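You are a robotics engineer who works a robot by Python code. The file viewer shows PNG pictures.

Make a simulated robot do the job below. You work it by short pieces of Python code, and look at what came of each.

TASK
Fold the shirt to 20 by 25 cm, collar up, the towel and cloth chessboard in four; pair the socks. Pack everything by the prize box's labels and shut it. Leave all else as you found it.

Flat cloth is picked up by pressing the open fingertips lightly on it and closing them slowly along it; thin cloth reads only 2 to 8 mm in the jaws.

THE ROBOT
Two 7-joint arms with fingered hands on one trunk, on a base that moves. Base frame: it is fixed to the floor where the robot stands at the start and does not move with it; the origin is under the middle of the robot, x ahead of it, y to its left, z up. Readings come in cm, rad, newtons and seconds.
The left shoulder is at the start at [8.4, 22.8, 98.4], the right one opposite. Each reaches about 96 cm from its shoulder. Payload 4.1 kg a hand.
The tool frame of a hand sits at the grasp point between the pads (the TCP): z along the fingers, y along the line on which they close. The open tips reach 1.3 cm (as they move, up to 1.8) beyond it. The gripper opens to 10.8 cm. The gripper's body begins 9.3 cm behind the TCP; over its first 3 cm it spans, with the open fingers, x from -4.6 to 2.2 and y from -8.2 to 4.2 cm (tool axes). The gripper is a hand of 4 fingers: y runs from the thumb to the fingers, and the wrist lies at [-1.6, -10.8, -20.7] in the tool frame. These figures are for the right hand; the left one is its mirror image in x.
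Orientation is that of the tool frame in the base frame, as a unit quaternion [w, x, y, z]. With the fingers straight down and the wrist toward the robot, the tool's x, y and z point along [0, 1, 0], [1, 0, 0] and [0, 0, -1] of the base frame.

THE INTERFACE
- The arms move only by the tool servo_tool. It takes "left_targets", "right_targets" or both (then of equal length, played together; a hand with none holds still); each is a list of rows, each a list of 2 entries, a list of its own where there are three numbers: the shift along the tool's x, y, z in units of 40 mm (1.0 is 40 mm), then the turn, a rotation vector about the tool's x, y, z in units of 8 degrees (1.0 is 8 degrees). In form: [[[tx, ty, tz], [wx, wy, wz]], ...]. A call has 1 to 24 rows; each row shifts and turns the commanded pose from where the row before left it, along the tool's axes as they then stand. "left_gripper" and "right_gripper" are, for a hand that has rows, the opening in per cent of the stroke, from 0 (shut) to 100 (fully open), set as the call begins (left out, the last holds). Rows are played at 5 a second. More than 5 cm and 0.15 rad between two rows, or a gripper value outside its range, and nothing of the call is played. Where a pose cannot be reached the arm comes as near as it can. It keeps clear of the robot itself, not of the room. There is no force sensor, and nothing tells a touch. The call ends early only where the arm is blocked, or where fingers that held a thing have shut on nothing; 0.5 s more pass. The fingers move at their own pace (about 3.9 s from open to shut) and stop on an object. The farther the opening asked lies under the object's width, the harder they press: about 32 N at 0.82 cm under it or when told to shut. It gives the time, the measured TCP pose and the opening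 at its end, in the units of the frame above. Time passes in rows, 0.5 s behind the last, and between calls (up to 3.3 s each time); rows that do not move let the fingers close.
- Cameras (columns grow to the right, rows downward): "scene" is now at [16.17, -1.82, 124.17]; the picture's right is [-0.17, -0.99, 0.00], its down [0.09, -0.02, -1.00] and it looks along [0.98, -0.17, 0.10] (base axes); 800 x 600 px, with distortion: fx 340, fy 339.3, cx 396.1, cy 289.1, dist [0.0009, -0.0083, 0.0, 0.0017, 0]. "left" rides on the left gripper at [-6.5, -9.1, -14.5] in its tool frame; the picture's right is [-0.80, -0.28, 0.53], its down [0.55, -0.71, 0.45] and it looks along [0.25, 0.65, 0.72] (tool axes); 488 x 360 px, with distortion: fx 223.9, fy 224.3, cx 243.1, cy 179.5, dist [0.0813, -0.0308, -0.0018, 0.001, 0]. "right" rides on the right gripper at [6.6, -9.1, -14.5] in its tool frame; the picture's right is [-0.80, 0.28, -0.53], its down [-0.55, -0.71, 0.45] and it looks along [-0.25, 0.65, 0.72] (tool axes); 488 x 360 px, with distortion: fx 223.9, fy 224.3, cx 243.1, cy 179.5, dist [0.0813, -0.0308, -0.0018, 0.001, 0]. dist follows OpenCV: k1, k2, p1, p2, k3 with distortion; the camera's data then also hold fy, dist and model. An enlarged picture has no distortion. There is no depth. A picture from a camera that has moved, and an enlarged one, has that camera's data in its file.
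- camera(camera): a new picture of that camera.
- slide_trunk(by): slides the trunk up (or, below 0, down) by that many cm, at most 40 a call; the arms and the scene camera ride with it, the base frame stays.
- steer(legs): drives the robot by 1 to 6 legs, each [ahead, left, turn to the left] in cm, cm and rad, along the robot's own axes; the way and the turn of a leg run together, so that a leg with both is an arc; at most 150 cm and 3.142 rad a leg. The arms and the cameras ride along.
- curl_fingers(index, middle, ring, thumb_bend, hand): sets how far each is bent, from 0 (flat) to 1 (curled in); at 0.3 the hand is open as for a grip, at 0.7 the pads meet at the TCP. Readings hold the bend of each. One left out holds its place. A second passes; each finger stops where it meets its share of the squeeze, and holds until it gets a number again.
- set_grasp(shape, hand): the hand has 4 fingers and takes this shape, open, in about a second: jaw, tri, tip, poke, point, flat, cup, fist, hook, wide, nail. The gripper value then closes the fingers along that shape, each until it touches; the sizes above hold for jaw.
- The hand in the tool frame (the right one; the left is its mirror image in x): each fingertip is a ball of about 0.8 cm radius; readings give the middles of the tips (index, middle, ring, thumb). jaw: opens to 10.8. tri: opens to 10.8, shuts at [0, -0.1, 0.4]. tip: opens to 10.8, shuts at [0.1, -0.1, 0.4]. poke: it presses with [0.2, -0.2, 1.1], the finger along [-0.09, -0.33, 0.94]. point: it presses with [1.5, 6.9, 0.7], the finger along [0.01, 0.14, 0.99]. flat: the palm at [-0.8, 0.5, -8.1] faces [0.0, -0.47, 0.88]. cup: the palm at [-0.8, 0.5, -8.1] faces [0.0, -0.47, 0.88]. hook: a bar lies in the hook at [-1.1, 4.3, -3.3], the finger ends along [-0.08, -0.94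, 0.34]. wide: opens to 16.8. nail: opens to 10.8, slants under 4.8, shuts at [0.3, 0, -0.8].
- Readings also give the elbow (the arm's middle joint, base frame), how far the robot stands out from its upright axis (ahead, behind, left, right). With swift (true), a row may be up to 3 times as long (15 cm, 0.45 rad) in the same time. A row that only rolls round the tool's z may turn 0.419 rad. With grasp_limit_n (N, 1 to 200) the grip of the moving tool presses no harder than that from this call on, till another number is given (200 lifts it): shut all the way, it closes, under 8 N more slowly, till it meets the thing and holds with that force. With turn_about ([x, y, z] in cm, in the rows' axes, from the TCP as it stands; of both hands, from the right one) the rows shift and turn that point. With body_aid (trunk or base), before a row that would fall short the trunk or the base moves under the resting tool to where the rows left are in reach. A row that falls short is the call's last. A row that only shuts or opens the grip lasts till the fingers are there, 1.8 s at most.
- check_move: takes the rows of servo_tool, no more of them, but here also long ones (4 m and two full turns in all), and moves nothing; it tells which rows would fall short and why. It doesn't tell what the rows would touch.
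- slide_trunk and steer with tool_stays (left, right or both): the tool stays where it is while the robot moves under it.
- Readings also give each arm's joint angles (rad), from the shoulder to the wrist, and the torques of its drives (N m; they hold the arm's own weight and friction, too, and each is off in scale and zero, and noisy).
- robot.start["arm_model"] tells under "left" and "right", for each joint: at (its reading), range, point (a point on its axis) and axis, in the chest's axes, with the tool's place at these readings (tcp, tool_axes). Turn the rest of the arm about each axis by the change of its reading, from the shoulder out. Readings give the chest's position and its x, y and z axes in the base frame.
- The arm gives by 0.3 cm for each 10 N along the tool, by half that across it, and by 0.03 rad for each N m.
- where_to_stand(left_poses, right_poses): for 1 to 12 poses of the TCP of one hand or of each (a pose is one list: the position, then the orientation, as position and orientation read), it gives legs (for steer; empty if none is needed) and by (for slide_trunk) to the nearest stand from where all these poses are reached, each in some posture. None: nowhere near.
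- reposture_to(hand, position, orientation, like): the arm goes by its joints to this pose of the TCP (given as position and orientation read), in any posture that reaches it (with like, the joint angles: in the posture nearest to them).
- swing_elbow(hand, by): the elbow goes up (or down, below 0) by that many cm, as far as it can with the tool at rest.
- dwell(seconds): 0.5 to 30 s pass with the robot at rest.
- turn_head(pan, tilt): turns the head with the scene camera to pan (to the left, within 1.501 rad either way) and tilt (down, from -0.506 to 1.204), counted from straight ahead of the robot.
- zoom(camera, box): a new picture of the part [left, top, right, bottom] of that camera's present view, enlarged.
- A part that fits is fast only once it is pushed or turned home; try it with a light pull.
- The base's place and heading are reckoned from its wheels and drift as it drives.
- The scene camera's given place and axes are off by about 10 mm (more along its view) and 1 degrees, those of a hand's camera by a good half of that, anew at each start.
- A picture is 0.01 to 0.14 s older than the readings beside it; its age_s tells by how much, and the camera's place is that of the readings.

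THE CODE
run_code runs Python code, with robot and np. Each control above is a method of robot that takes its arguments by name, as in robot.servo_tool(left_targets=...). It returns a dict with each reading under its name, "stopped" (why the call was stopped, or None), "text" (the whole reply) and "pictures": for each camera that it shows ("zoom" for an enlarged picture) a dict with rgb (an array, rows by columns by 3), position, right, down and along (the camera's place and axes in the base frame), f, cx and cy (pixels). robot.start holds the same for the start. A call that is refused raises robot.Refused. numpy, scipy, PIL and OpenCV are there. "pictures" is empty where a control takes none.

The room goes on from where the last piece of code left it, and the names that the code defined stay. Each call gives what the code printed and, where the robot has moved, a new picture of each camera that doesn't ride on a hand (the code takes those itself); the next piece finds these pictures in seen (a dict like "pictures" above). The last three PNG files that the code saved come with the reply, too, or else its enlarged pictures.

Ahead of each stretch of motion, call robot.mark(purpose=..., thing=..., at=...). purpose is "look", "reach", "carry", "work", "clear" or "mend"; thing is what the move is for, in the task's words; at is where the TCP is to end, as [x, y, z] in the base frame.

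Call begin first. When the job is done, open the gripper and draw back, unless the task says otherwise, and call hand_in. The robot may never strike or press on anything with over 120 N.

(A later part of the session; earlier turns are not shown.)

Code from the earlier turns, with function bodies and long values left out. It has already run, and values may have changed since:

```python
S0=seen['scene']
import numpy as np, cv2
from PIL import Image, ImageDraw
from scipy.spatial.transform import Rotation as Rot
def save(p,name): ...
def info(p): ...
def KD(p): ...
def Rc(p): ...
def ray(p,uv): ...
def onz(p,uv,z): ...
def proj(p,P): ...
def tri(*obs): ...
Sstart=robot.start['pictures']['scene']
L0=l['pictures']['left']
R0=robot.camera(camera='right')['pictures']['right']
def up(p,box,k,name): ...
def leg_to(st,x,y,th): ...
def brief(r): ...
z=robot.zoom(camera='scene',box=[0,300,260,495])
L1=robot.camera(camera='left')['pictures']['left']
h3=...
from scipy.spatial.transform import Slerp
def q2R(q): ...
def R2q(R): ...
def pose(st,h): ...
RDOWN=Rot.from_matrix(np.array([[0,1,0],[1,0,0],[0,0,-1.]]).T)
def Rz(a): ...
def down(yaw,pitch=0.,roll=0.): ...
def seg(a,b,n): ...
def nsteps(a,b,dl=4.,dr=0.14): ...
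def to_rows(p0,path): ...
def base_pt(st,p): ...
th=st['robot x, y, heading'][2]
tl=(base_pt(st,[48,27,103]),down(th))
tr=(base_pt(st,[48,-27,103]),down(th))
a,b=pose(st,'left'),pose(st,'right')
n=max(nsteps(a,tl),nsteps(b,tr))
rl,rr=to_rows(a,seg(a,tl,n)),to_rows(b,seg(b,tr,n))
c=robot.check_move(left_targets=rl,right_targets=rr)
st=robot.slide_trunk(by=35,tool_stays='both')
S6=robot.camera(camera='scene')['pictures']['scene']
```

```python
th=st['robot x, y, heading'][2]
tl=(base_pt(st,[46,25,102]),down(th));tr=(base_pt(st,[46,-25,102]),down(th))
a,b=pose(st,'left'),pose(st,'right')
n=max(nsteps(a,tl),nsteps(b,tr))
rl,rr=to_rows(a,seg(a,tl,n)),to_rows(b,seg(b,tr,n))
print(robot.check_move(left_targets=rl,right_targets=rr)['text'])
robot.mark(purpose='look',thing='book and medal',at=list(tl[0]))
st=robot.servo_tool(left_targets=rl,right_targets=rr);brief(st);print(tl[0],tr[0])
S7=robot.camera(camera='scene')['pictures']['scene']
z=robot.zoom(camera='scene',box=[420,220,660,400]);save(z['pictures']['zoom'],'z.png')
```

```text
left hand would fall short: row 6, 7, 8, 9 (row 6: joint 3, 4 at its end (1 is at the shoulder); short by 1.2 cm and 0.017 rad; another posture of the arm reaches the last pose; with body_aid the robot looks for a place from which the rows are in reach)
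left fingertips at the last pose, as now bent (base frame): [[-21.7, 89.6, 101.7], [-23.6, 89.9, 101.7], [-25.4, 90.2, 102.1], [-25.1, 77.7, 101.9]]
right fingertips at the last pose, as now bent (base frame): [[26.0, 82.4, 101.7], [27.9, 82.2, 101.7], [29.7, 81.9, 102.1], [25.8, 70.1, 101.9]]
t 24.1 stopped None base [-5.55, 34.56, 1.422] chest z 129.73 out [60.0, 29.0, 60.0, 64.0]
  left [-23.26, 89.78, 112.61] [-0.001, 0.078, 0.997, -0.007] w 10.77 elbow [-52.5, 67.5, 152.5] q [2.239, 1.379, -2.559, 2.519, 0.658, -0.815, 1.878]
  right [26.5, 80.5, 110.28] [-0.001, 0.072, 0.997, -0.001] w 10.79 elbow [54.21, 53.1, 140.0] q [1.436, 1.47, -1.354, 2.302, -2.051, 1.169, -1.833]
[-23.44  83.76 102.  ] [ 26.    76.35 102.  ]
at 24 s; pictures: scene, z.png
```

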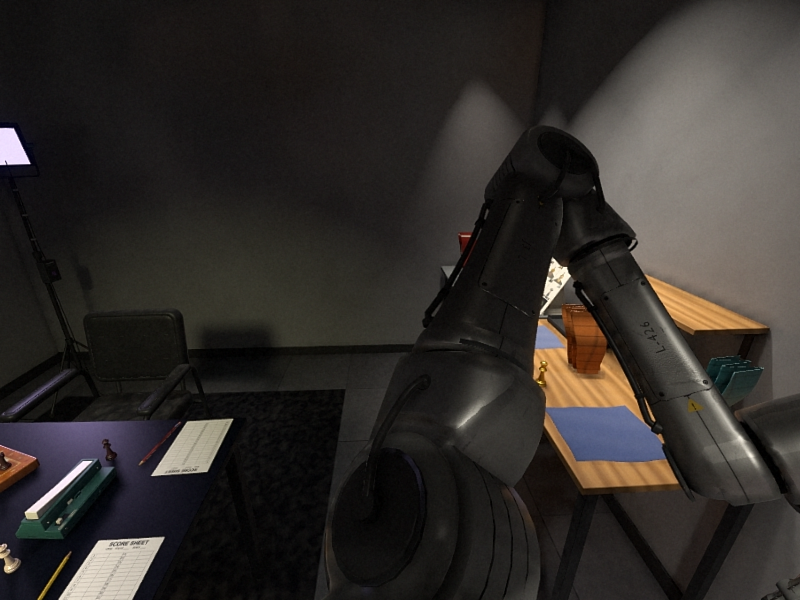

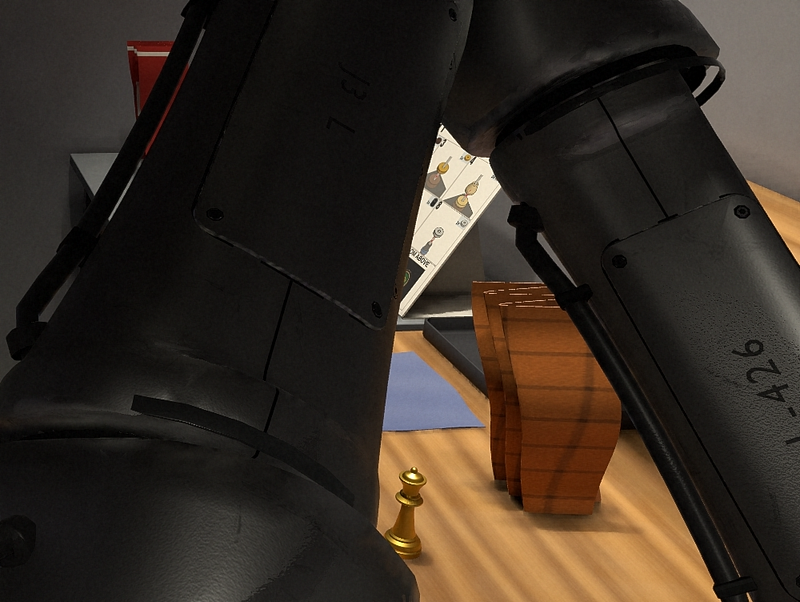

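```python
h4=r'''
from scipy.optimize import least_squares
AM=robot.start['arm_model']
def fk_chest(h,q,full=False):
    m=AM[h];R=np.eye(3);t=np.zeros(3);pts=[];axs=[]
    for i in range(7):
        a=np.array(m['axis'][i],float);a/=np.linalg.norm(a);p=np.array(m['point'][i],float)
        pts.append(R@p+t);axs.append(R@a)
        Ri=Rot.from_rotvec(a*(q[i]-m['at'][i])).as_matrix()
        t=R@(p-Ri@p)+t;R=R@Ri
    P=R@np.array(m['tcp'])+t;T=R@np.array(m['tool_axes'],float).T
    if full: return P,T,np.array(pts),np.array(axs)
    return P,T
def chest(st):
    return np.array(st['chest position'],float),np.array(st['chest axes'],float).T
def fk(st,h,q=None):
    c,C=chest(st);q=st[h+'_joint angles'] if q is None else q
    P,T,pts,ax=fk_chest(h,q,True)
    return c+C@P,Rot.from_matrix(C@T),pts@C.T+c
def ik(cC,h,ps,q0,w=0.02,qn=None):
    c,C=cC;P0=C.T@(ps[0]-c);T0=C.T@ps[1].as_matrix()
    rg=np.array(AM[h]['range']);qn=np.array(q0 if qn is None else qn)
    def f(q):
        P,T=fk_chest(h,q)
        return np.r_[P-P0,30*Rot.from_matrix(T0.T@T).as_rotvec(),w*(q-qn)]
    s=least_squares(f,np.clip(q0,rg[:,0]+1e-3,rg[:,1]-1e-3),bounds=(rg[:,0],rg[:,1]),max_nfev=60)
    r=f(s.x)
    return s.x,np.linalg.norm(r[:3]),np.linalg.norm(r[3:6])/30
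def margin(h,q):
    rg=np.array(AM[h]['range']);return np.minimum(q-rg[:,0],rg[:,1]-q)
def mkchest(x,y,th,z):
    return np.array([x,y,z],float)+Rz(th).apply([0.46,0.1,0]),(Rz(th)*Rot.from_rotvec([0,0.0038,0])).as_matrix()
'''
open('helpers.py','a').write(h4);exec(h4)
for h in('left','right'):
    P,R,pts=fk(st,h);print(h,P,st[h+'_position'],(R.inv()*pose(st,h)[1]).magnitude(),pts[3])
rng=np.random.default_rng(0)
cC=mkchest(0,0,0,115)
for h,y in(('left',25),('right',-25)):
    rg=np.array(AM[h]['range']);out=[]
    for k in range(30):
        q0=rng.uniform(rg[:,0],rg[:,1])
        q,e,er=ik(cC,h,(np.array([52,y,85.]),down(0)),q0,w=0.05,qn=rg.mean(1))
        if e<0.1 and er<0.01:
            el=fk_chest(h,q,True)[2][3]
            key=tuple(np.round(q,1))
            if key not in out: out.append(key);print(h,q,margin(h,q).min().round(2),el)
```

```text
left [-23.34  89.46 112.81] [-23.26, 89.78, 112.61] 0.00531019219915855 [-52.56  67.55 152.5 ]
right [ 26.45  80.24 110.5 ] [26.5, 80.5, 110.28] 0.004665311460163135 [ 54.26  53.17 140.  ]
left [ 1.32  1.34 -1.88  2.43  0.37 -1.09  1.83] 0.08 [29.76 55.45  4.96]
left [ 2.02 -0.4   2.46  2.19 -0.76 -1.17 -1.66] 0.0 [37.09 -2.46  6.99]
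left [ 1.11  1.34 -1.62  2.44  0.42 -1.17  1.71] 0.07 [28.36 56.52  1.1 ]
left [ 0.9   1.28 -0.99  2.2  -2.33  1.24 -1.92] 0.31 [27.81 56.61 -2.86]
left [ 1.    1.3  -1.12  2.21 -2.33  1.19 -1.86] 0.31 [28.55 56.36 -0.61]
left [ 1.37  1.32 -1.58  2.21 -2.34  1.05 -1.66] 0.3 [31.09 54.32  6.56]
left [ 0.62  1.18 -0.98  2.44  0.48 -1.4   1.38] 0.08 [ 24.63  56.48 -10.94]
left [ 0.44  1.   -0.72  2.43  0.46 -1.55  1.18] 0.09 [ 22.71  53.92 -18.32]
left [ 0.4   0.94 -0.66  2.42  0.45 -1.59  1.12] 0.09 [ 22.19  52.73 -20.47]
left [ 0.38  0.9  -0.62  2.42  0.44 -1.62  1.07] 0.09 [ 21.86  51.81 -21.92]
left [ 0.25  0.36 -0.26  2.37  0.19 -1.88  0.51] 0.12 [ 19.84  36.06 -34.08]
left [ 1.29  1.34 -1.85  2.43  0.38 -1.1   1.81] 0.08 [29.56 55.63  4.43]
left [ 0.76  1.23 -0.82  2.2  -2.34  1.3  -2.01] 0.31 [26.77 56.67 -6.2 ]
left [ 0.32  0.77 -0.52  2.41  0.4  -1.7   0.94] 0.1 [ 21.06  48.79 -25.7 ]
right [ 0.53  1.12 -0.87  2.43  0.48 -1.45  1.3 ] 0.08 [ 23.63 -55.86 -13.68]
right [ 2.02 -0.4   2.45  2.19 -0.77 -1.17 -1.65] 0.0 [37.18  2.39  6.8 ]
right [ 0.47  1.06 -0.78  2.43  0.47 -1.5   1.23] 0.08 [ 22.98 -54.93 -16.25]
right [ 0.62  1.19 -1.    2.44  0.48 -1.39  1.39] 0.08 [ 24.52 -56.68 -10.41]
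right [ 0.99  1.31 -1.12  2.2  -2.33  1.19 -1.87] 0.31 [ 28.33 -56.46  -0.58]
right [ 1.39  1.32 -1.6   2.21 -2.34  1.04 -1.65] 0.3 [ 31.03 -54.27   6.97]
right [ 0.91  1.32 -1.37  2.44  0.45 -1.24  1.59] 0.07 [ 26.8  -57.16  -2.79]
right [ 0.88  1.31 -1.33  2.44  0.46 -1.25  1.57] 0.07 [ 26.55 -57.2   -3.58]
right [ 0.39  0.94 -0.64  2.42  0.45 -1.59  1.1 ] 0.09 [ 21.9  -52.63 -20.75]
right [ 1.08  1.34 -1.58  2.44  0.42 -1.17  1.69] 0.07 [ 27.91 -56.75   0.54]
right [ 1.18  1.35 -1.7   2.44  0.4  -1.14  1.74] 0.07 [ 28.57 -56.34   2.41]
right [ 1.44  1.31 -1.67  2.21 -2.35  1.02 -1.62] 0.3 [ 31.41 -53.8    7.95]
right [ 0.26  0.1  -0.1   2.33  0.02 -1.94  0.21] 0.07 [ 20.08 -26.96 -35.93]
right [ 0.27  0.59 -0.38  2.39  0.32 -1.79  0.75] 0.12 [ 20.07 -43.5  -30.3 ]
right [ 1.05  1.34 -1.55  2.44  0.43 -1.18  1.67] 0.07 [ 27.73 -56.84   0.02]
at 24 s; pictures: none, as the robot has not moved
```

```python
robot.mark(purpose='look',thing='book and medal',at=st['left_position'])
st=robot.swing_elbow(hand='left',by=-30);brief(st)
S8=robot.camera(camera='scene')['pictures']['scene']
z=robot.zoom(camera='scene',box=[420,220,660,400]);save(z['pictures']['zoom'],'z.png')
```

```text
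t 24.7 stopped None base [-5.54, 34.56, 1.422] chest z 129.73 out [60.0, 29.0, 60.0, 64.0]
  left [-23.26, 89.76, 112.62] [0.0, 0.077, 0.997, -0.007] w 10.77 elbow [-52.5, 67.5, 152.5] q [2.239, 1.379, -2.559, 2.519, 0.658, -0.817, 1.876]
  right [26.5, 80.5, 110.3] [-0.001, 0.072, 0.997, -0.001] w 10.79 elbow [54.21, 53.1, 140.0] q [1.436, 1.47, -1.354, 2.302, -2.049, 1.169, -1.833]
at 25 s; pictures: scene, z.png
```

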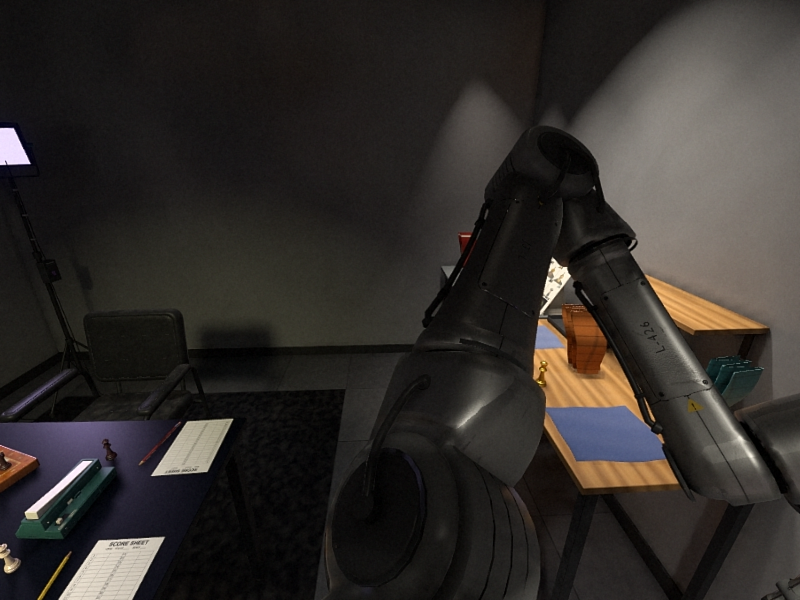

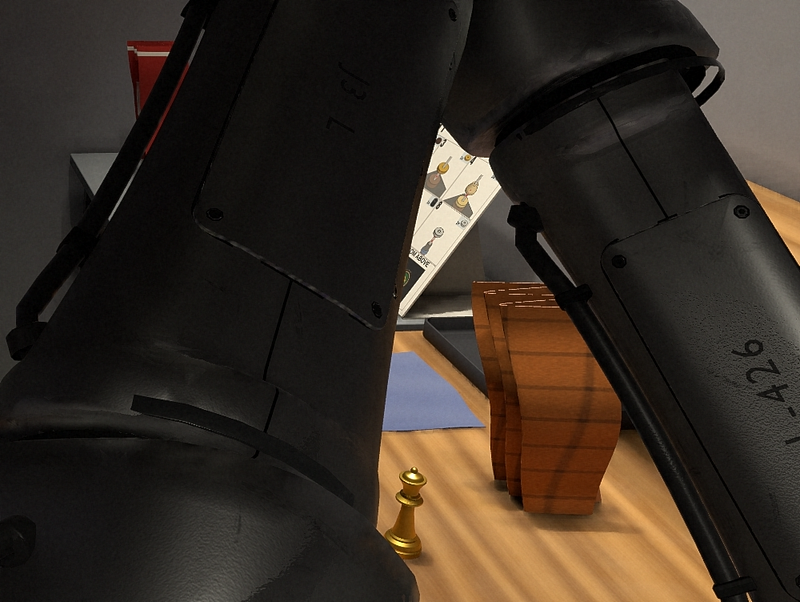

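```python
th=st['robot x, y, heading'][2]
tl=(base_pt(st,[57,26,104]),down(th))
q,e,er=ik(chest(st),'left',tl,np.array([0.7,1.1,-0.9,2.3,0.5,-1.4,1.3]),w=0.05)
print(q,e,er,margin('left',q),fk(st,'left',q)[2][3])
robot.mark(purpose='mend',thing='left arm posture',at=list(tl[0]))
st=robot.reposture_to(hand='left',position=[float(x) for x in tl[0]],orientation=R2q(tl[1]),like=[float(x) for x in q]);brief(st)
S8=robot.camera(camera='scene')['pictures']['scene']
z=robot.zoom(camera='scene',box=[420,220,660,400]);save(z['pictures']['zoom'],'z.png')
```

```text
[ 0.71  1.16 -0.87  2.34  0.66 -1.41  1.26] 1.637980784254858e-05 7.718581107450015e-07 [1.86 1.4  1.69 0.18 2.2  0.6  1.74] [-56.6   69.76 120.26]
t 28.7 stopped None base [-5.54, 34.56, 1.422] chest z 129.68 out [65.0, 29.0, 63.0, 64.0]
  left [-22.77, 94.79, 104.04] [-0.002, 0.077, 0.997, -0.001] w 10.77 elbow [-56.6, 69.5, 119.8] q [0.693, 1.155, -0.846, 2.347, 0.66, -1.426, 1.25]
  right [26.5, 80.51, 110.32] [-0.001, 0.072, 0.997, -0.001] w 10.79 elbow [54.21, 53.1, 140.0] q [1.438, 1.471, -1.354, 2.302, -2.047, 1.169, -1.834]
at 29 s; pictures: scene, z.png
```

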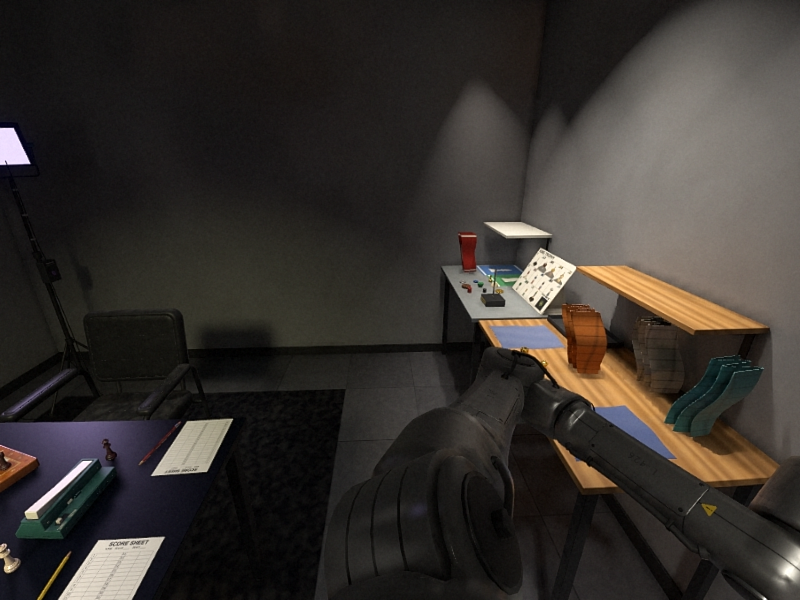

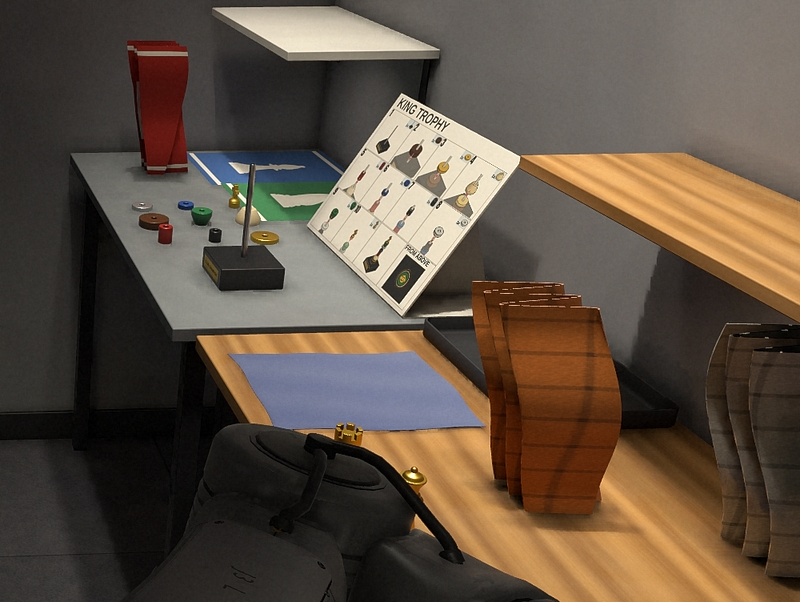

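```python
TH=-0.168;TO=np.array([51.9,-13.4,0])
def T2W(u,v,z=0.): return TO+Rz(TH).apply([u,v,z])
def W2T(P): return Rz(-TH).apply(np.array(P,float)-TO)
b=T2W(-36,72)
robot.mark(purpose='reach',thing='shirt',at=list(T2W(21,98,104)))
st=robot.steer(legs=[leg_to(st,b[0],b[1],TH)]);brief(st);print(b)
st=robot.turn_head(pan=0,tilt=0.85)
A0=robot.camera(camera='scene')['pictures']['scene'];print(info(A0))
LA=robot.camera(camera='left')['pictures']['left'];save(LA,'l.png')
RA=robot.camera(camera='right')['pictures']['right'];save(RA,'r.png')
```

```text
t 33.3 stopped None base [30.15, 62.46, -0.231] chest z 129.68 out [65.0, 29.0, 63.0, 64.0]
  left [91.49, 74.38, 104.04] [-0.002, 0.788, 0.616, 0.001] w 10.77 elbow [69.4, 110.2, 119.8] q [0.693, 1.157, -0.845, 2.347, 0.66, -1.424, 1.25]
  right [72.79, 26.52, 110.39] [-0.001, 0.785, 0.619, 0.0] w 10.79 elbow [42.9, 1.3, 140.0] q [1.44, 1.473, -1.354, 2.302, -2.047, 1.169, -1.834]
[28.45 63.61  0.  ]
{'position': array([ 44.28,  59.01, 148.92]), 'right': array([-0.23, -0.97,  0.  ]), 'down': array([-0.73,  0.18, -0.66]), 'along': array([ 0.64, -0.15, -0.75]), 'f': 340.0, 'cx': 396.1, 'cy': 289.1, 'fy': 339.3, 'dist': array([ 0.  , -0.01,  0.  ,  0.  ,  0.  ]), 'model': 'radial', 'age_s': 0.047}
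at 35 s; pictures: scene, l.png, r.png
```

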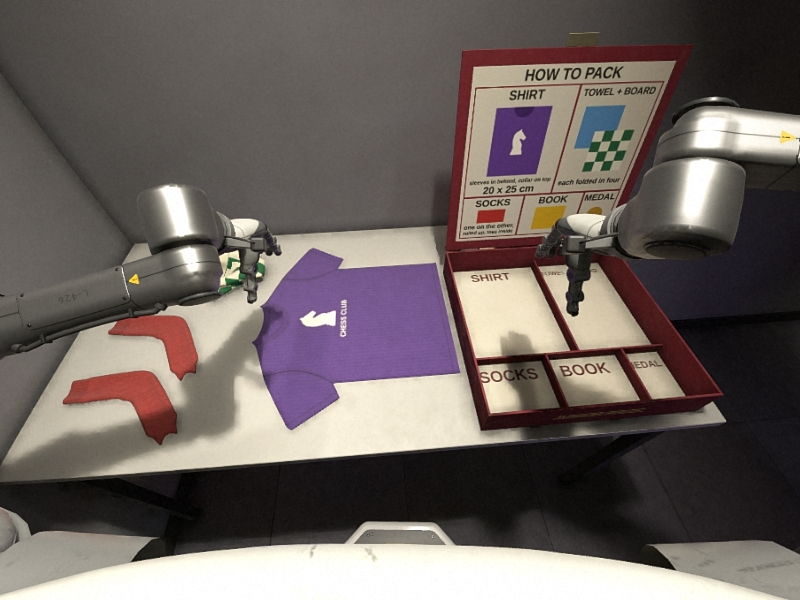

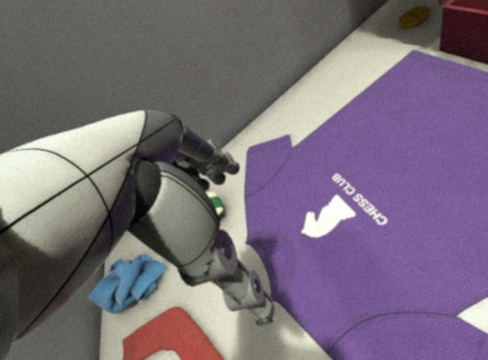

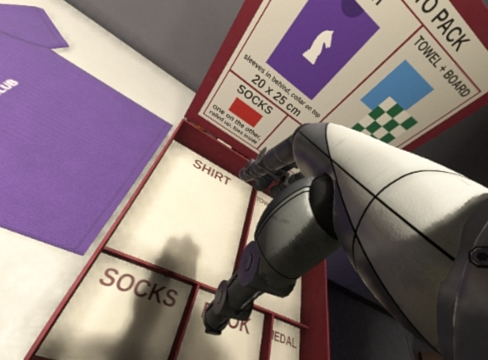

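```python
z=robot.zoom(camera='left',box=[368,0,488,90]);ZL=z['pictures']['zoom'];save(ZL,'z.png')
z=robot.zoom(camera='scene',box=[390,190,510,280]);save(z['pictures']['zoom'],'z2.png')
z=robot.zoom(camera='scene',box=[200,225,480,435]);ZS=z['pictures']['zoom'];save(ZS,'z3.png')
print(onz(LA,(414,18),77.5),W2T(onz(LA,(414,18),77.5)))
```

```text
[118.31  23.87  77.5 ] [59.25 47.85 77.5 ]
at 35 s; pictures: z.png, z2.png, z3.png
```

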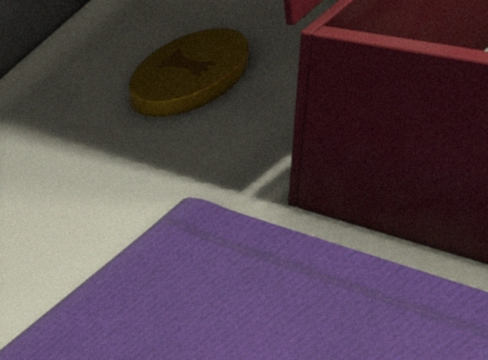

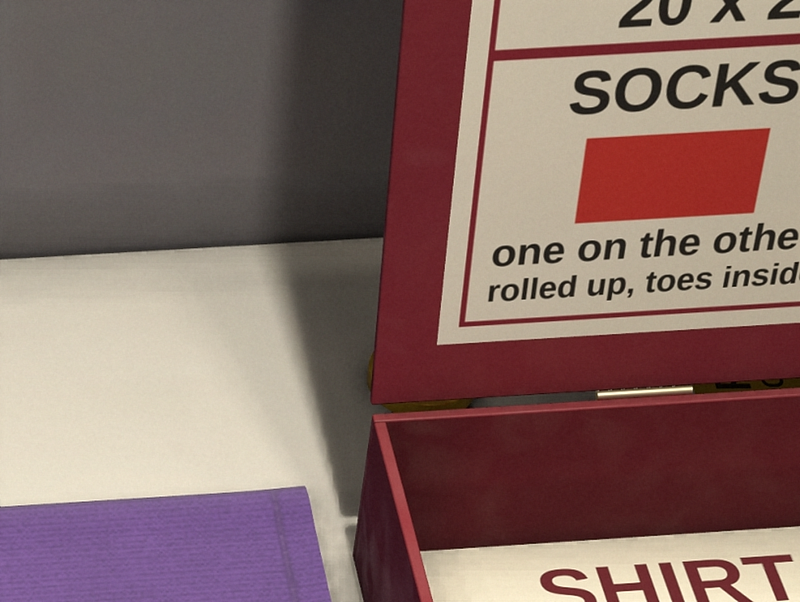

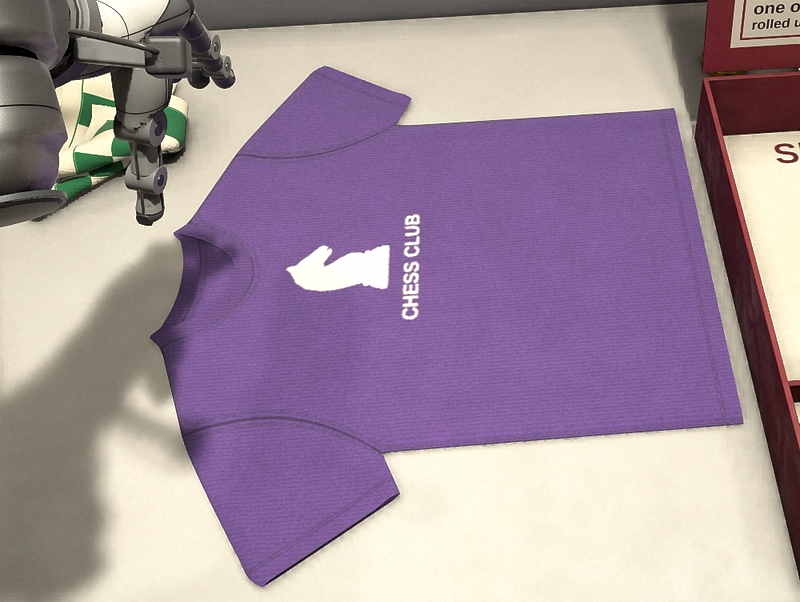

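```python
def zm(cam,box,name=None):
    p=robot.zoom(camera=cam,box=[int(x) for x in box])['pictures']['zoom']
    if name: save(p,name)
    return p
def grid(p,name,k=1,step=50,pts=None):
    im=Image.fromarray(p['rgb']);im=im.resize((im.width*k,im.height*k),Image.BICUBIC);d=ImageDraw.Draw(im)
    if pts is not None:
        for P in pts:
            u,v=proj(p,P);u=(u+.5)*k-.5;v=(v+.5)*k-.5;d.ellipse([u-3,v-3,u+3,v+3],outline=(0,255,0))
    im.save(name)
def tips(st,h):
    p,R=pose(st,h);return p+R.apply(np.array(st[h+'_fingertips']))
z1=zm('scene',[430,235,630,265]);save(z1,'z1.png')
ZR=zm('right',[0,0,300,300],'z2.png')
ZL2=zm('left',[230,0,488,250],'z3.png')
```

```text
at 35 s; pictures: z1.png, z2.png, z3.png
```

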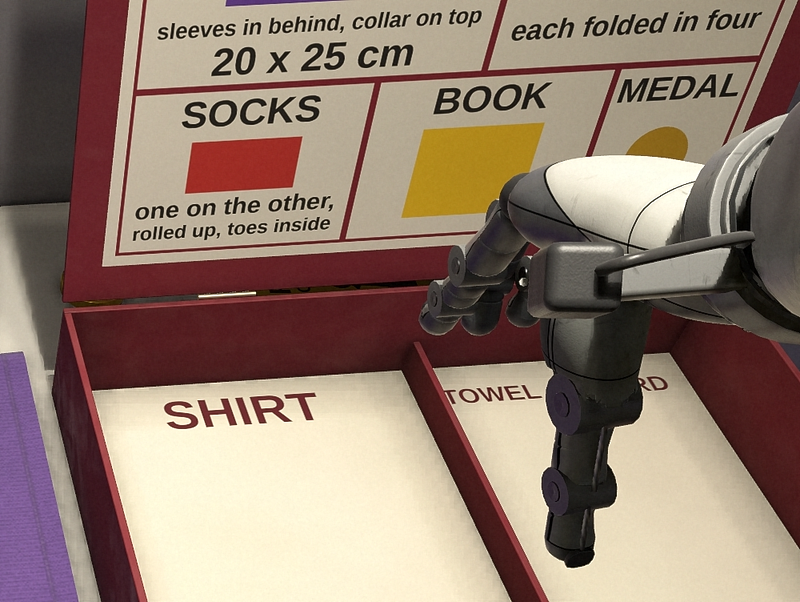

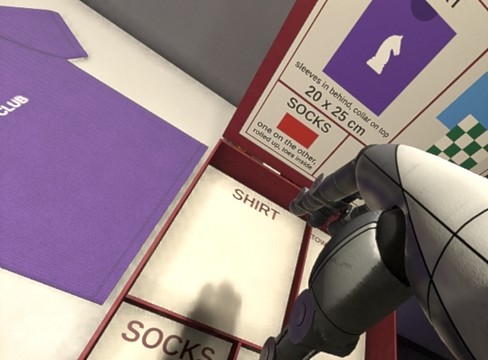

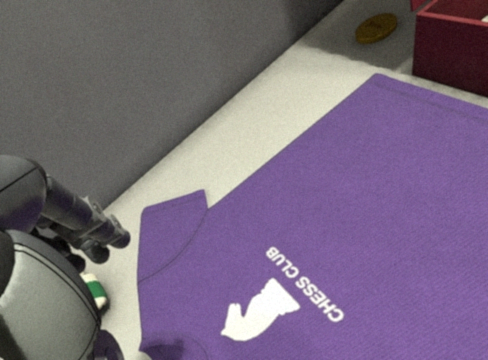

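```python
F={'hemfar':[(ZS,(674,109)),(ZR,(208,146)),(ZL2,(375,73))],
   'hemnear':[(ZS,(743,424)),(ZR,(102,305))],
   'slfar_lo':[(ZS,(411,98)),(ZR,(87,56)),(ZL2,(204,189))],
   'slfar_hi':[(ZS,(324,66)),(ZL2,(142,208))],
   'pitfar':[(ZS,(397,126)),(ZR,(70,58)),(ZL2,(208,208))],
   'boxBLtop':[(ZS,(703,78)),(ZR,(221,139)),(ZL2,(416,14))],
   'boxBLbot':[(ZS,(694,129)),(ZL2,(413,76))],
}
for k,o in F.items():
    X,res=tri(*o);print(k,X,res)
    if len(o)==3: print('    ',tri(o[0],o[1]),tri(o[0],o[2]),tri(o[1],o[2]))
grid(z1,'z1.png',1,pts=tips(st,'right'))
grid(ZS,'z2.png',1,pts=tips(st,'left'))
grid(RA,'z3.png',2,pts=tips(st,'right'))
```

```text
hemfar [111.52  31.71  77.74] [0.96 1.06 0.61]
     (array([106.96,  32.6 ,  82.15]), array([0.58, 0.58])) (array([113.68,  29.96,  75.87]), array([0.04, 0.04])) (array([111.38,  32.26,  77.68]), array([0.7, 0.7]))
hemnear [74.17 37.49 81.91] [0.36 0.36]
slfar_lo [118.63  58.52  78.41] [1.36 1.01 0.9 ]
     (array([114.91,  57.36,  81.55]), array([0.71, 0.71])) (array([126.54,  57.14,  71.16]), array([0.33, 0.33])) (array([119.07,  59.26,  77.68]), array([0.61, 0.61]))
slfar_hi [149.32  67.57  58.72] [0.03 0.03]
pitfar [116.03  60.39  77.68] [1.24 0.59 0.85]
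     (array([112.74,  59.17,  80.71]), array([0.33, 0.33])) (array([123.22,  59.35,  70.28]), array([0.42, 0.42])) (array([116.55,  61.14,  77.02]), array([0.26, 0.26]))
boxBLtop [107.49  30.53  85.47] [0.73 1.07 0.61]
     (array([104.25,  31.29,  88.24]), array([0.68, 0.68])) (array([108.85,  29.37,  84.69]), array([0.05, 0.05])) (array([107.33,  30.94,  85.39]), array([0.78, 0.78]))
boxBLbot [108.83  29.53  76.68] [0.64 0.64]
at 35 s; pictures: z1.png, z2.png, z3.png
```

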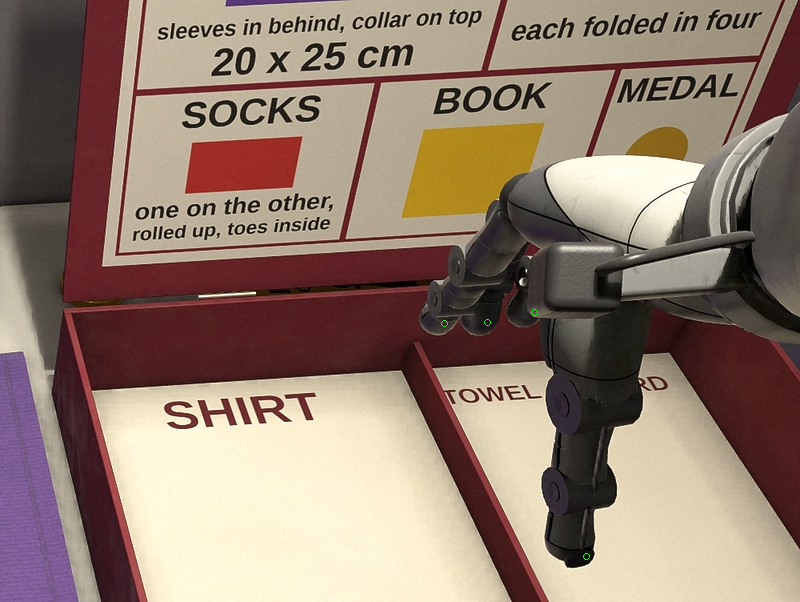

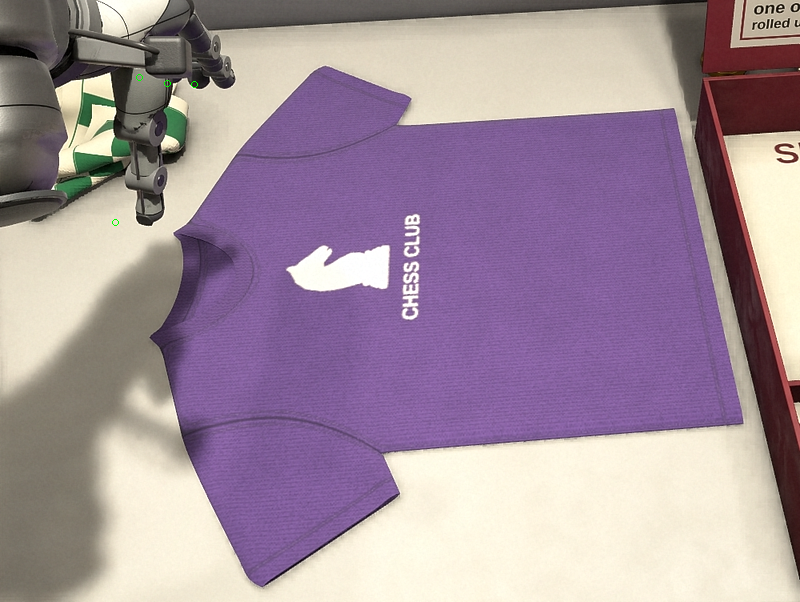

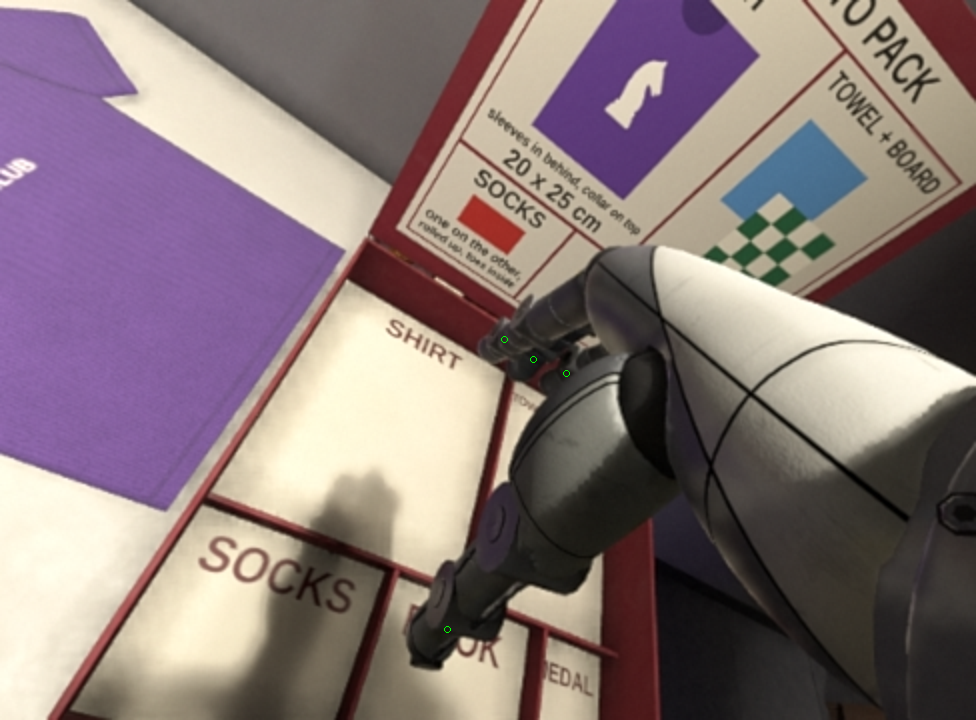

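```python
def zat(cam,p,P,w=134):
    u,v=proj(p,P);H,W=p['rgb'].shape[:2];h=w*H/W
    x0=np.clip(u-w/2,0,W-w);y0=np.clip(v-h/2,0,H-h)
    return zm(cam,[x0,y0,x0+w,y0+h])
TL=zat('scene',A0,tips(st,'left').mean(0)+[0,-2,0]);save(TL,'z1.png')
TR=zat('scene',A0,tips(st,'right').mean(0)+[-2,0,0]);save(TR,'z2.png')
HR=zm('right',[180,140,330,350]);HL=zm('left',[160,130,310,340])
Image.fromarray(np.hstack([HL['rgb'],HR['rgb']])).resize((1952,720),Image.BICUBIC).save('z3.png')
print(proj(TL,tips(st,'left')),proj(TR,tips(st,'right')),proj(HL,tips(st,'left'))*2,proj(HR,tips(st,'right'))*2+[976,0])
```

```text
[[421.97 252.84]
 [366.18 251.  ]
 [308.76 238.88]
 [257.1  539.99]] [[263.43 178.85]
 [327.49 177.75]
 [397.14 162.82]
 [475.42 526.77]] [[478.69 139.52]
 [427.25 174.04]
 [370.34 198.66]
 [575.97 635.83]] [[1454.72  103.33]
 [1505.    137.61]
 [1563.85  162.07]
 [1355.    603.03]]
at 35 s; pictures: z1.png, z2.png, z3.png
```

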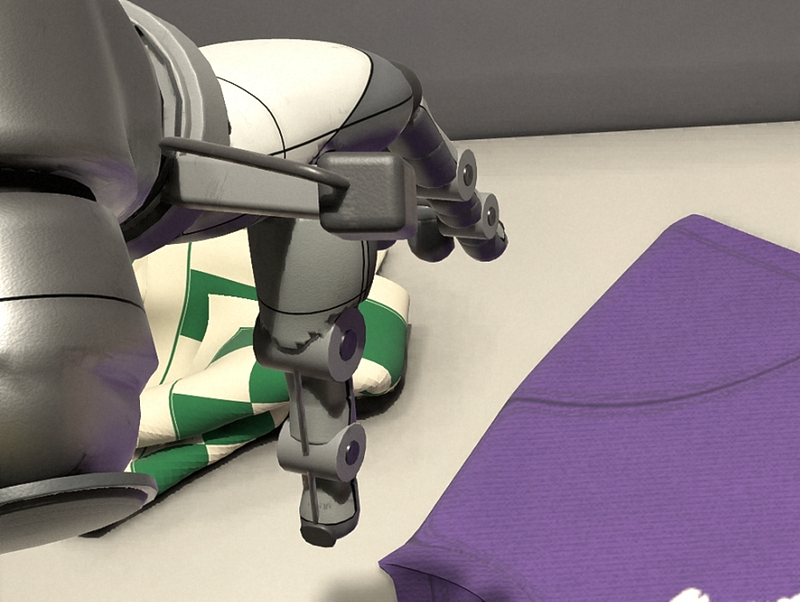

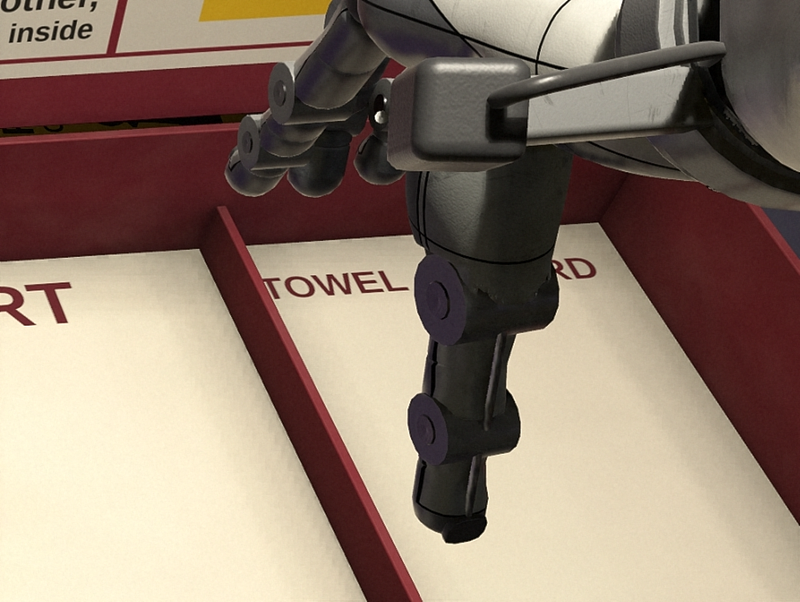

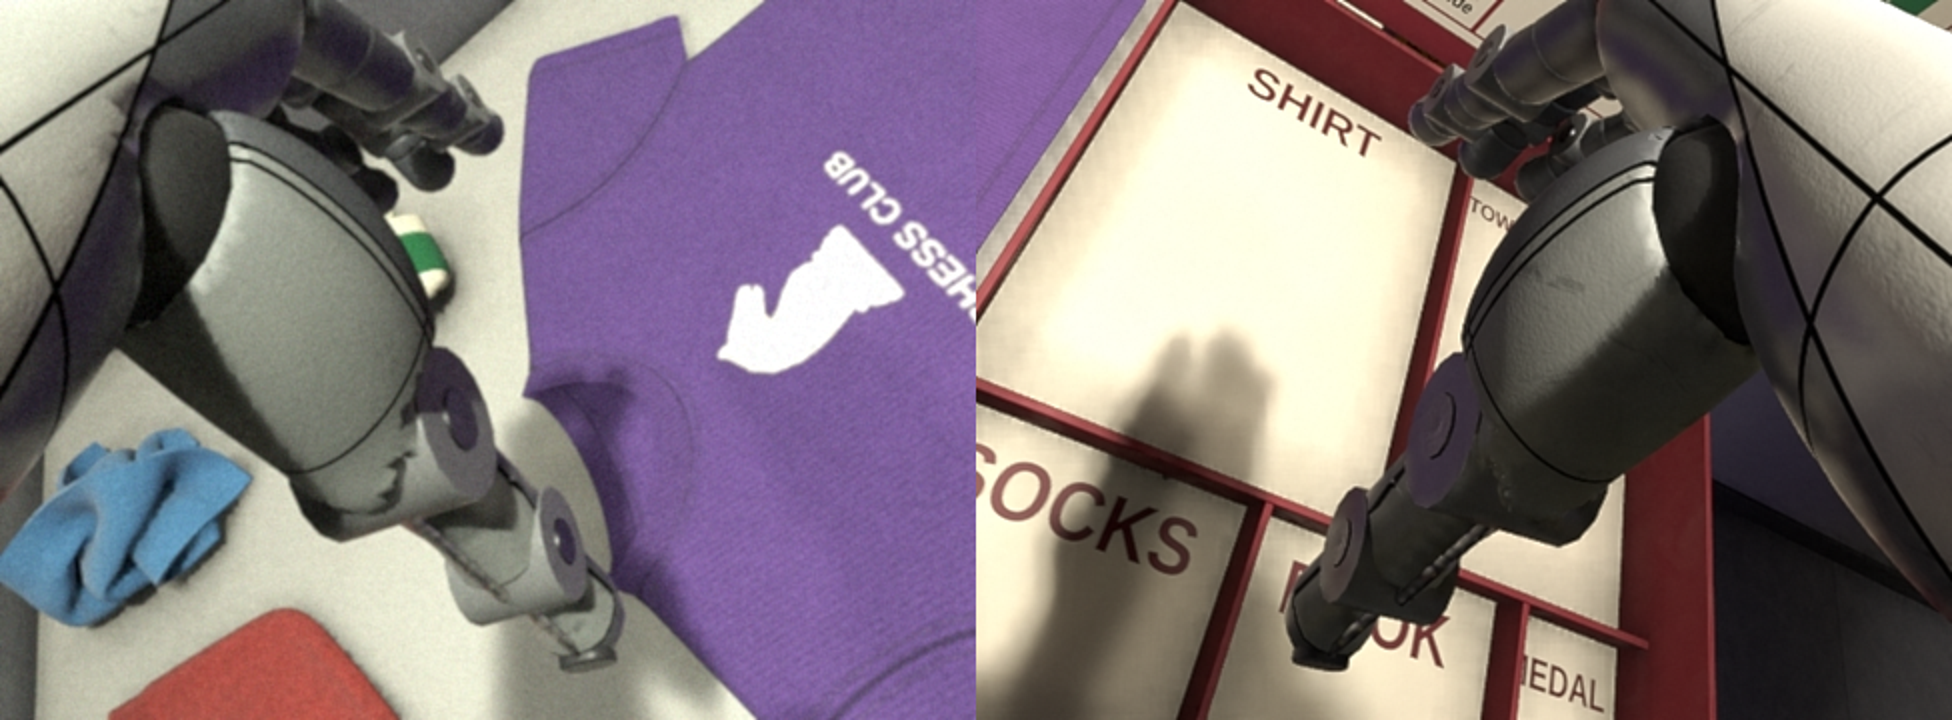

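```python
h5=r'''
CAL={'scene':np.zeros(6),'left':np.zeros(6),'right':np.zeros(6)}
def fix(p,cam,cal=None):
    d=(CAL if cal is None else cal)[cam];R=Rc(p)
    U,_,Vt=np.linalg.svd(R);R=U@Vt
    q=dict(p);q['position']=np.array(p['position'])+R@d[:3]
    R2=R@Rot.from_rotvec(d[3:]).as_matrix();q['right'],q['down'],q['along']=R2.T
    return q
def warp(p,O,ex,ey,w,h,res):
    g=np.stack(np.meshgrid(np.arange(int(w*res))/res,np.arange(int(h*res))/res),-1)
    P=O+g[...,:1]*ex+g[...,1:]*ey
    c=(P-np.array(p['position']))@Rc(p);K,D=KD(p)
    zz=np.maximum(c[...,2],1e-3);x=c[...,0]/zz;y=c[...,1]/zz;r2=x*x+y*y
    k=1+D[0]*r2+D[1]*r2*r2
    xd=x*k+2*D[2]*x*y+D[3]*(r2+2*x*x);yd=y*k+D[2]*(r2+2*y*y)+2*D[3]*x*y
    mu=(K[0,0]*xd+K[0,2]).astype(np.float32);mv=(K[1,1]*yd+K[1,2]).astype(np.float32)
    H,W=p['rgb'].shape[:2]
    ok=(c[...,2]>1)&(mu>=0)&(mu<=W-1)&(mv>=0)&(mv<=H-1)&((r2<2.6)|(not D.any()))
    im=cv2.remap(p['rgb'],mu,mv,cv2.INTER_CUBIC);im[~ok]=0
    return im,ok
'''
open('helpers.py','a').write(h5);exec(h5)
sift=cv2.SIFT_create(contrastThreshold=0.02)
def pmatch(pa,pb,O,ex,ey,w,h,res=10,maxd=12):
    ks=[]
    for p in(pa,pb):
        im,ok=warp(p,O,ex,ey,w,h,res);ok=cv2.erode(ok.astype(np.uint8),np.ones((9,9)))
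        ks.append(sift.detectAndCompute(cv2.cvtColor(im,cv2.COLOR_RGB2GRAY),ok))
    if ks[0][1] is None or ks[1][1] is None or len(ks[1][0])<2: return []
    m=[a for a,b in cv2.BFMatcher().knnMatch(ks[0][1],ks[1][1],k=2) if a.distance<0.75*b.distance]
    A=np.array([ks[0][0][x.queryIdx].pt for x in m]);B=np.array([ks[1][0][x.trainIdx].pt for x in m])
    if len(A)<6: return []
    k=np.linalg.norm(A-B,axis=1)<maxd*res;A,B=A[k],B[k]
    if len(A)<6: return []
    H,inl=cv2.findHomography(A,B,cv2.RANSAC,2.0)
    if H is None: return []
    k=inl.ravel()>0
    f=lambda X:O+X[:,:1]/res*ex+X[:,1:]/res*ey
    return list(zip(proj(pa,f(A[k])),proj(pb,f(B[k]))))
eu=Rz(TH).apply([1,0,0]);ev=Rz(TH).apply([0,1,0])
tab=(T2W(75,150,77.5),-ev,-eu,165,85)
ZB=zm('scene',[440,230,740,440]);ZLid=zm('scene',[430,30,730,255])
lidO=T2W(59,58,135);lid=(lidO,-ev,np.array([0,0,-1.])*0.985-0.17*eu,60,55)
pairs=[('scene',ZS,'left',LA,tab),('scene',ZS,'left',HL,tab),('scene',ZB,'right',RA,tab),('scene',ZB,'right',HR,tab),('scene',ZLid,'right',RA,lid),
       ('scene',S0,'left',L0,tab),('scene',S0,'right',R0,tab),('left',L0,'right',R0,tab),('scene',S0,'left',L0,lid),('scene',Sstart,'left',L0,lid),('scene',Sstart,'right',R0,lid),('scene',Sstart,'scene',S0,lid),('left',L0,'right',R0,lid)]
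M=[]
for ca,pa,cb,pb,pl in pairs:
    m=pmatch(pa,pb,*pl);print(ca,cb,len(m))
    idx=np.linspace(0,len(m)-1,min(len(m),14)).astype(int) if m else []
    m=sorted(m,key=lambda t:t[0][0])
    for i in idx: M.append(([(ca,pa,m[i][0]),(cb,pb,m[i][1])],pl is tab))
print(len(M))
```

```text
scene left 28
scene left 60
scene right 33
scene right 79
scene right 133
scene left 8
scene right 13
left right 19
scene left 51
scene left 102
scene right 151
scene scene 225
left right 81
175
at 35 s; pictures: 066_zoom.png, 067_zoom.png
```

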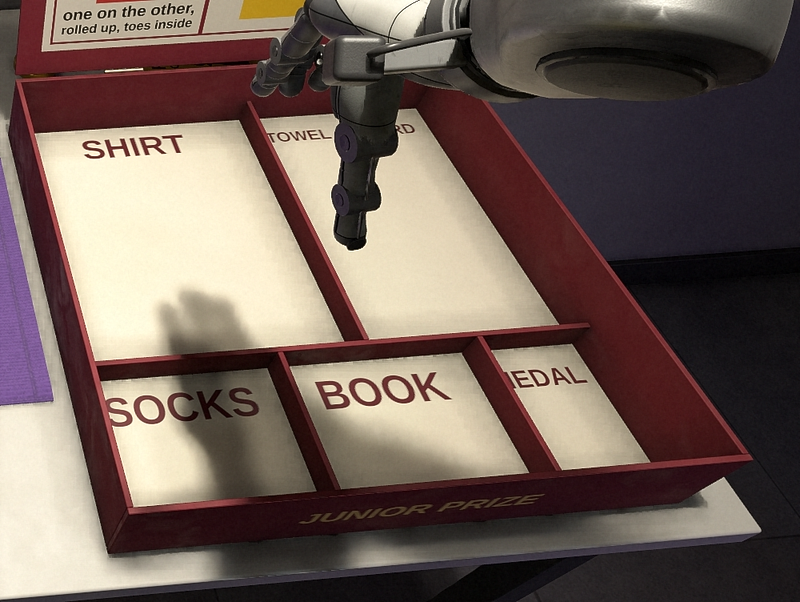

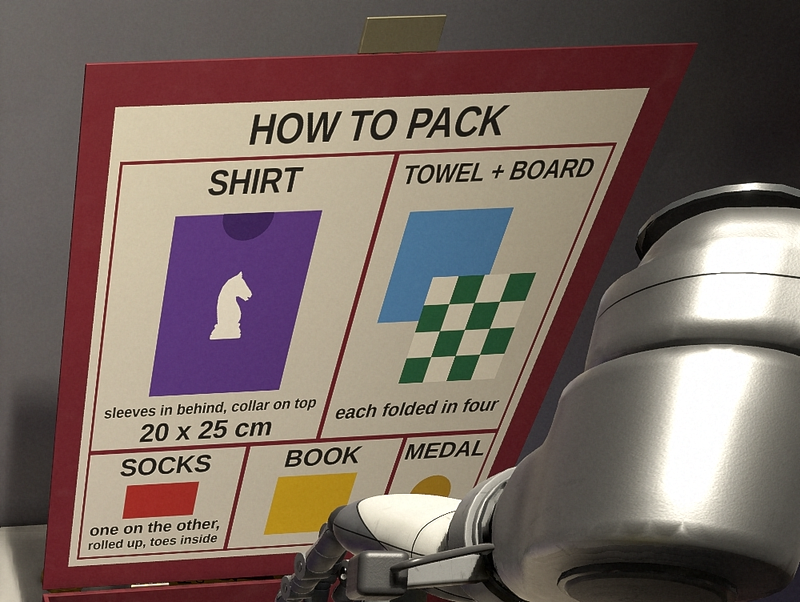

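```python
tL,tR=tips(st,'left'),tips(st,'right')
KN=[('scene',TL,(483,239),tL[0]),('scene',TL,(431,238),tL[1]),('scene',TL,(328,514),tL[3]),
    ('scene',TR,(251,172),tR[0]),('scene',TR,(314,171),tR[1]),('scene',TR,(380,159),tR[2]),('scene',TR,(450,509),tR[3]),
    ('left',HL,(239.7,66.7),tL[0]),('left',HL,(214.2,83.7),tL[1]),('left',HL,(295.2,313.2),tL[3]),
    ('right',HR,(227.7,60.7),tR[0]),('right',HR,(253.2,77.7),tR[1]),('right',HR,(171.2,312.7),tR[3])]
cm={id(ZS):'scene',id(ZR):'right',id(ZL2):'left'}
MM=M+[([(cm[id(p)],p,uv) for p,uv in o],False) for k,o in F.items()]
def solve_cal(MM,KN,x0=None):
    pre=[[(c,np.array(p['position'],float),fix(p,c,{c:np.zeros(6)}),None) for c,p,uv in o] for o,t in MM]
    dat=[]
    for o,t in MM:
        l=[]
        for c,p,uv in o:
            R=Rc(fix(p,c,{c:np.zeros(6)}));K,D=KD(p)
            n=np.r_[cv2.undistortPoints(np.array(uv,float).reshape(1,1,2),K,D).ravel(),1];n/=np.linalg.norm(n)
            l.append((c,np.array(p['position'],float),R,n))
        dat.append(l)
    kd=[]
    for c,p,uv,P in KN:
        R=Rc(fix(p,c,{c:np.zeros(6)}));K,D=KD(p)
        n=np.r_[cv2.undistortPoints(np.array(uv,float).reshape(1,1,2),K,D).ravel(),1];n/=np.linalg.norm(n)
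        kd.append((c,np.array(p['position'],float),R,n,P))
    def f(x,ret=False):
        cal={'scene':x[:6],'left':x[6:12],'right':x[12:18]};Rr={c:Rot.from_rotvec(v[3:]).as_matrix() for c,v in cal.items()}
        res=[];Xs=[]
        for l in dat:
            A=np.zeros((3,3));b=np.zeros(3);rs=[]
            for c,o,R,n in l:
                oo=o+R@cal[c][:3];d=R@Rr[c]@n;Mx=np.eye(3)-np.outer(d,d);A+=Mx;b+=Mx@oo;rs.append((oo,Mx))
            X=np.linalg.solve(A+1e-9*np.eye(3),b);Xs.append(X)
            for oo,Mx in rs: res+=list(Mx@(X-oo)/np.linalg.norm(X-oo)/0.003)
        kr=[]
        for c,o,R,n,P in kd:
            oo=o+R@cal[c][:3];d=R@Rr[c]@n;e=np.cross(P-oo,d);kr.append(np.linalg.norm(e));res+=list(e/0.1)
        res+=list(x[:6]/[1,1,2.5,.017,.017,.017])+list(x[6:12]/[.6,.6,1,.01,.01,.01])+list(x[12:]/[.6,.6,1,.01,.01,.01])
        if ret: return np.array(res),np.array(Xs),kr,cal
        return np.array(res)
    s=least_squares(f,np.zeros(18) if x0 is None else x0,loss='soft_l1',x_scale=np.tile([1,1,1,.02,.02,.02],3))
    return f(s.x,True)
res,Xs,kr,cal=solve_cal(MM,KN)
print(np.sqrt((res**2).mean()),np.round(kr,2))
for c in cal: print(c,cal[c][:3],np.degrees(cal[c][3:]))
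CAL.update(cal)
for X,(o,t) in list(zip(Xs,MM))[::3]:
    if t: print(o[0][0],o[1][0],W2T(X))
for k,X in zip(F,Xs[-len(F):]): print(k,X,W2T(X))
```

```text
0.20774504850762512 [0.06 0.06 0.05 0.06 0.04 0.07 0.12 0.03 0.06 0.16 0.01 0.03 0.13]
scene [ 0.25 -0.07 -2.82] [-0.58 -0.91 -0.26]
left [-0.24  0.17 -0.25] [-0.01  0.5   0.71]
right [ 0.66 -0.39 -0.37] [ 0.29 -0.04 -0.3 ]
scene left [ 24.82 100.24  77.39]
scene left [33.12 87.43 77.93]
scene left [32.34 83.12 77.99]
scene left [28.72 81.66 78.01]
scene left [51.64 82.18 77.55]
scene left [30.94 99.78 77.47]
scene left [28.63 82.43 77.88]
scene left [37.22 82.15 78.04]
scene left [33.96 81.72 78.04]
scene left [35.29 81.05 78.22]
scene right [43.98 41.83 78.55]
scene right [12.82 45.77 78.4 ]
scene right [14.04 40.93 78.25]
scene right [12.19 38.11 78.32]
scene right [42.54 45.13 78.28]
scene right [42.53 40.82 78.28]
scene right [13.43 43.07 78.23]
scene right [14.04 36.7  78.3 ]
scene right [13.87 10.49 78.36]
scene left [42.57 43.35 78.38]
scene left [42.28 36.75 78.62]
scene right [44.12 50.93 78.71]
scene right [43.23 40.96 78.62]
scene right [41.89 37.3  78.51]
scene right [43.05 33.89 78.49]
scene right [47.68  1.94 78.32]
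left right [43.22 21.07 78.18]
left right [43.51 10.79 78.48]
left right [12.08 20.71 78.36]
left right [13.53 11.79 78.33]
hemfar [110.87  32.3   78.22] [50.5  54.91 78.22]
hemnear [75.06 37.26 77.76] [14.37 53.82 77.76]
slfar_lo [118.53  59.22  78.38] [53.55 82.74 78.38]
slfar_hi [127.76  68.18  76.86] [61.15 93.11 76.86]
pitfar [115.97  61.13  77.58] [50.71 84.19 77.58]
boxBLtop [106.9   31.05  85.93] [46.8  53.02 85.93]
boxBLbot [106.57  31.52  78.47] [46.38 53.43 78.47]
at 35 s; pictures: none, as the robot has not moved
```

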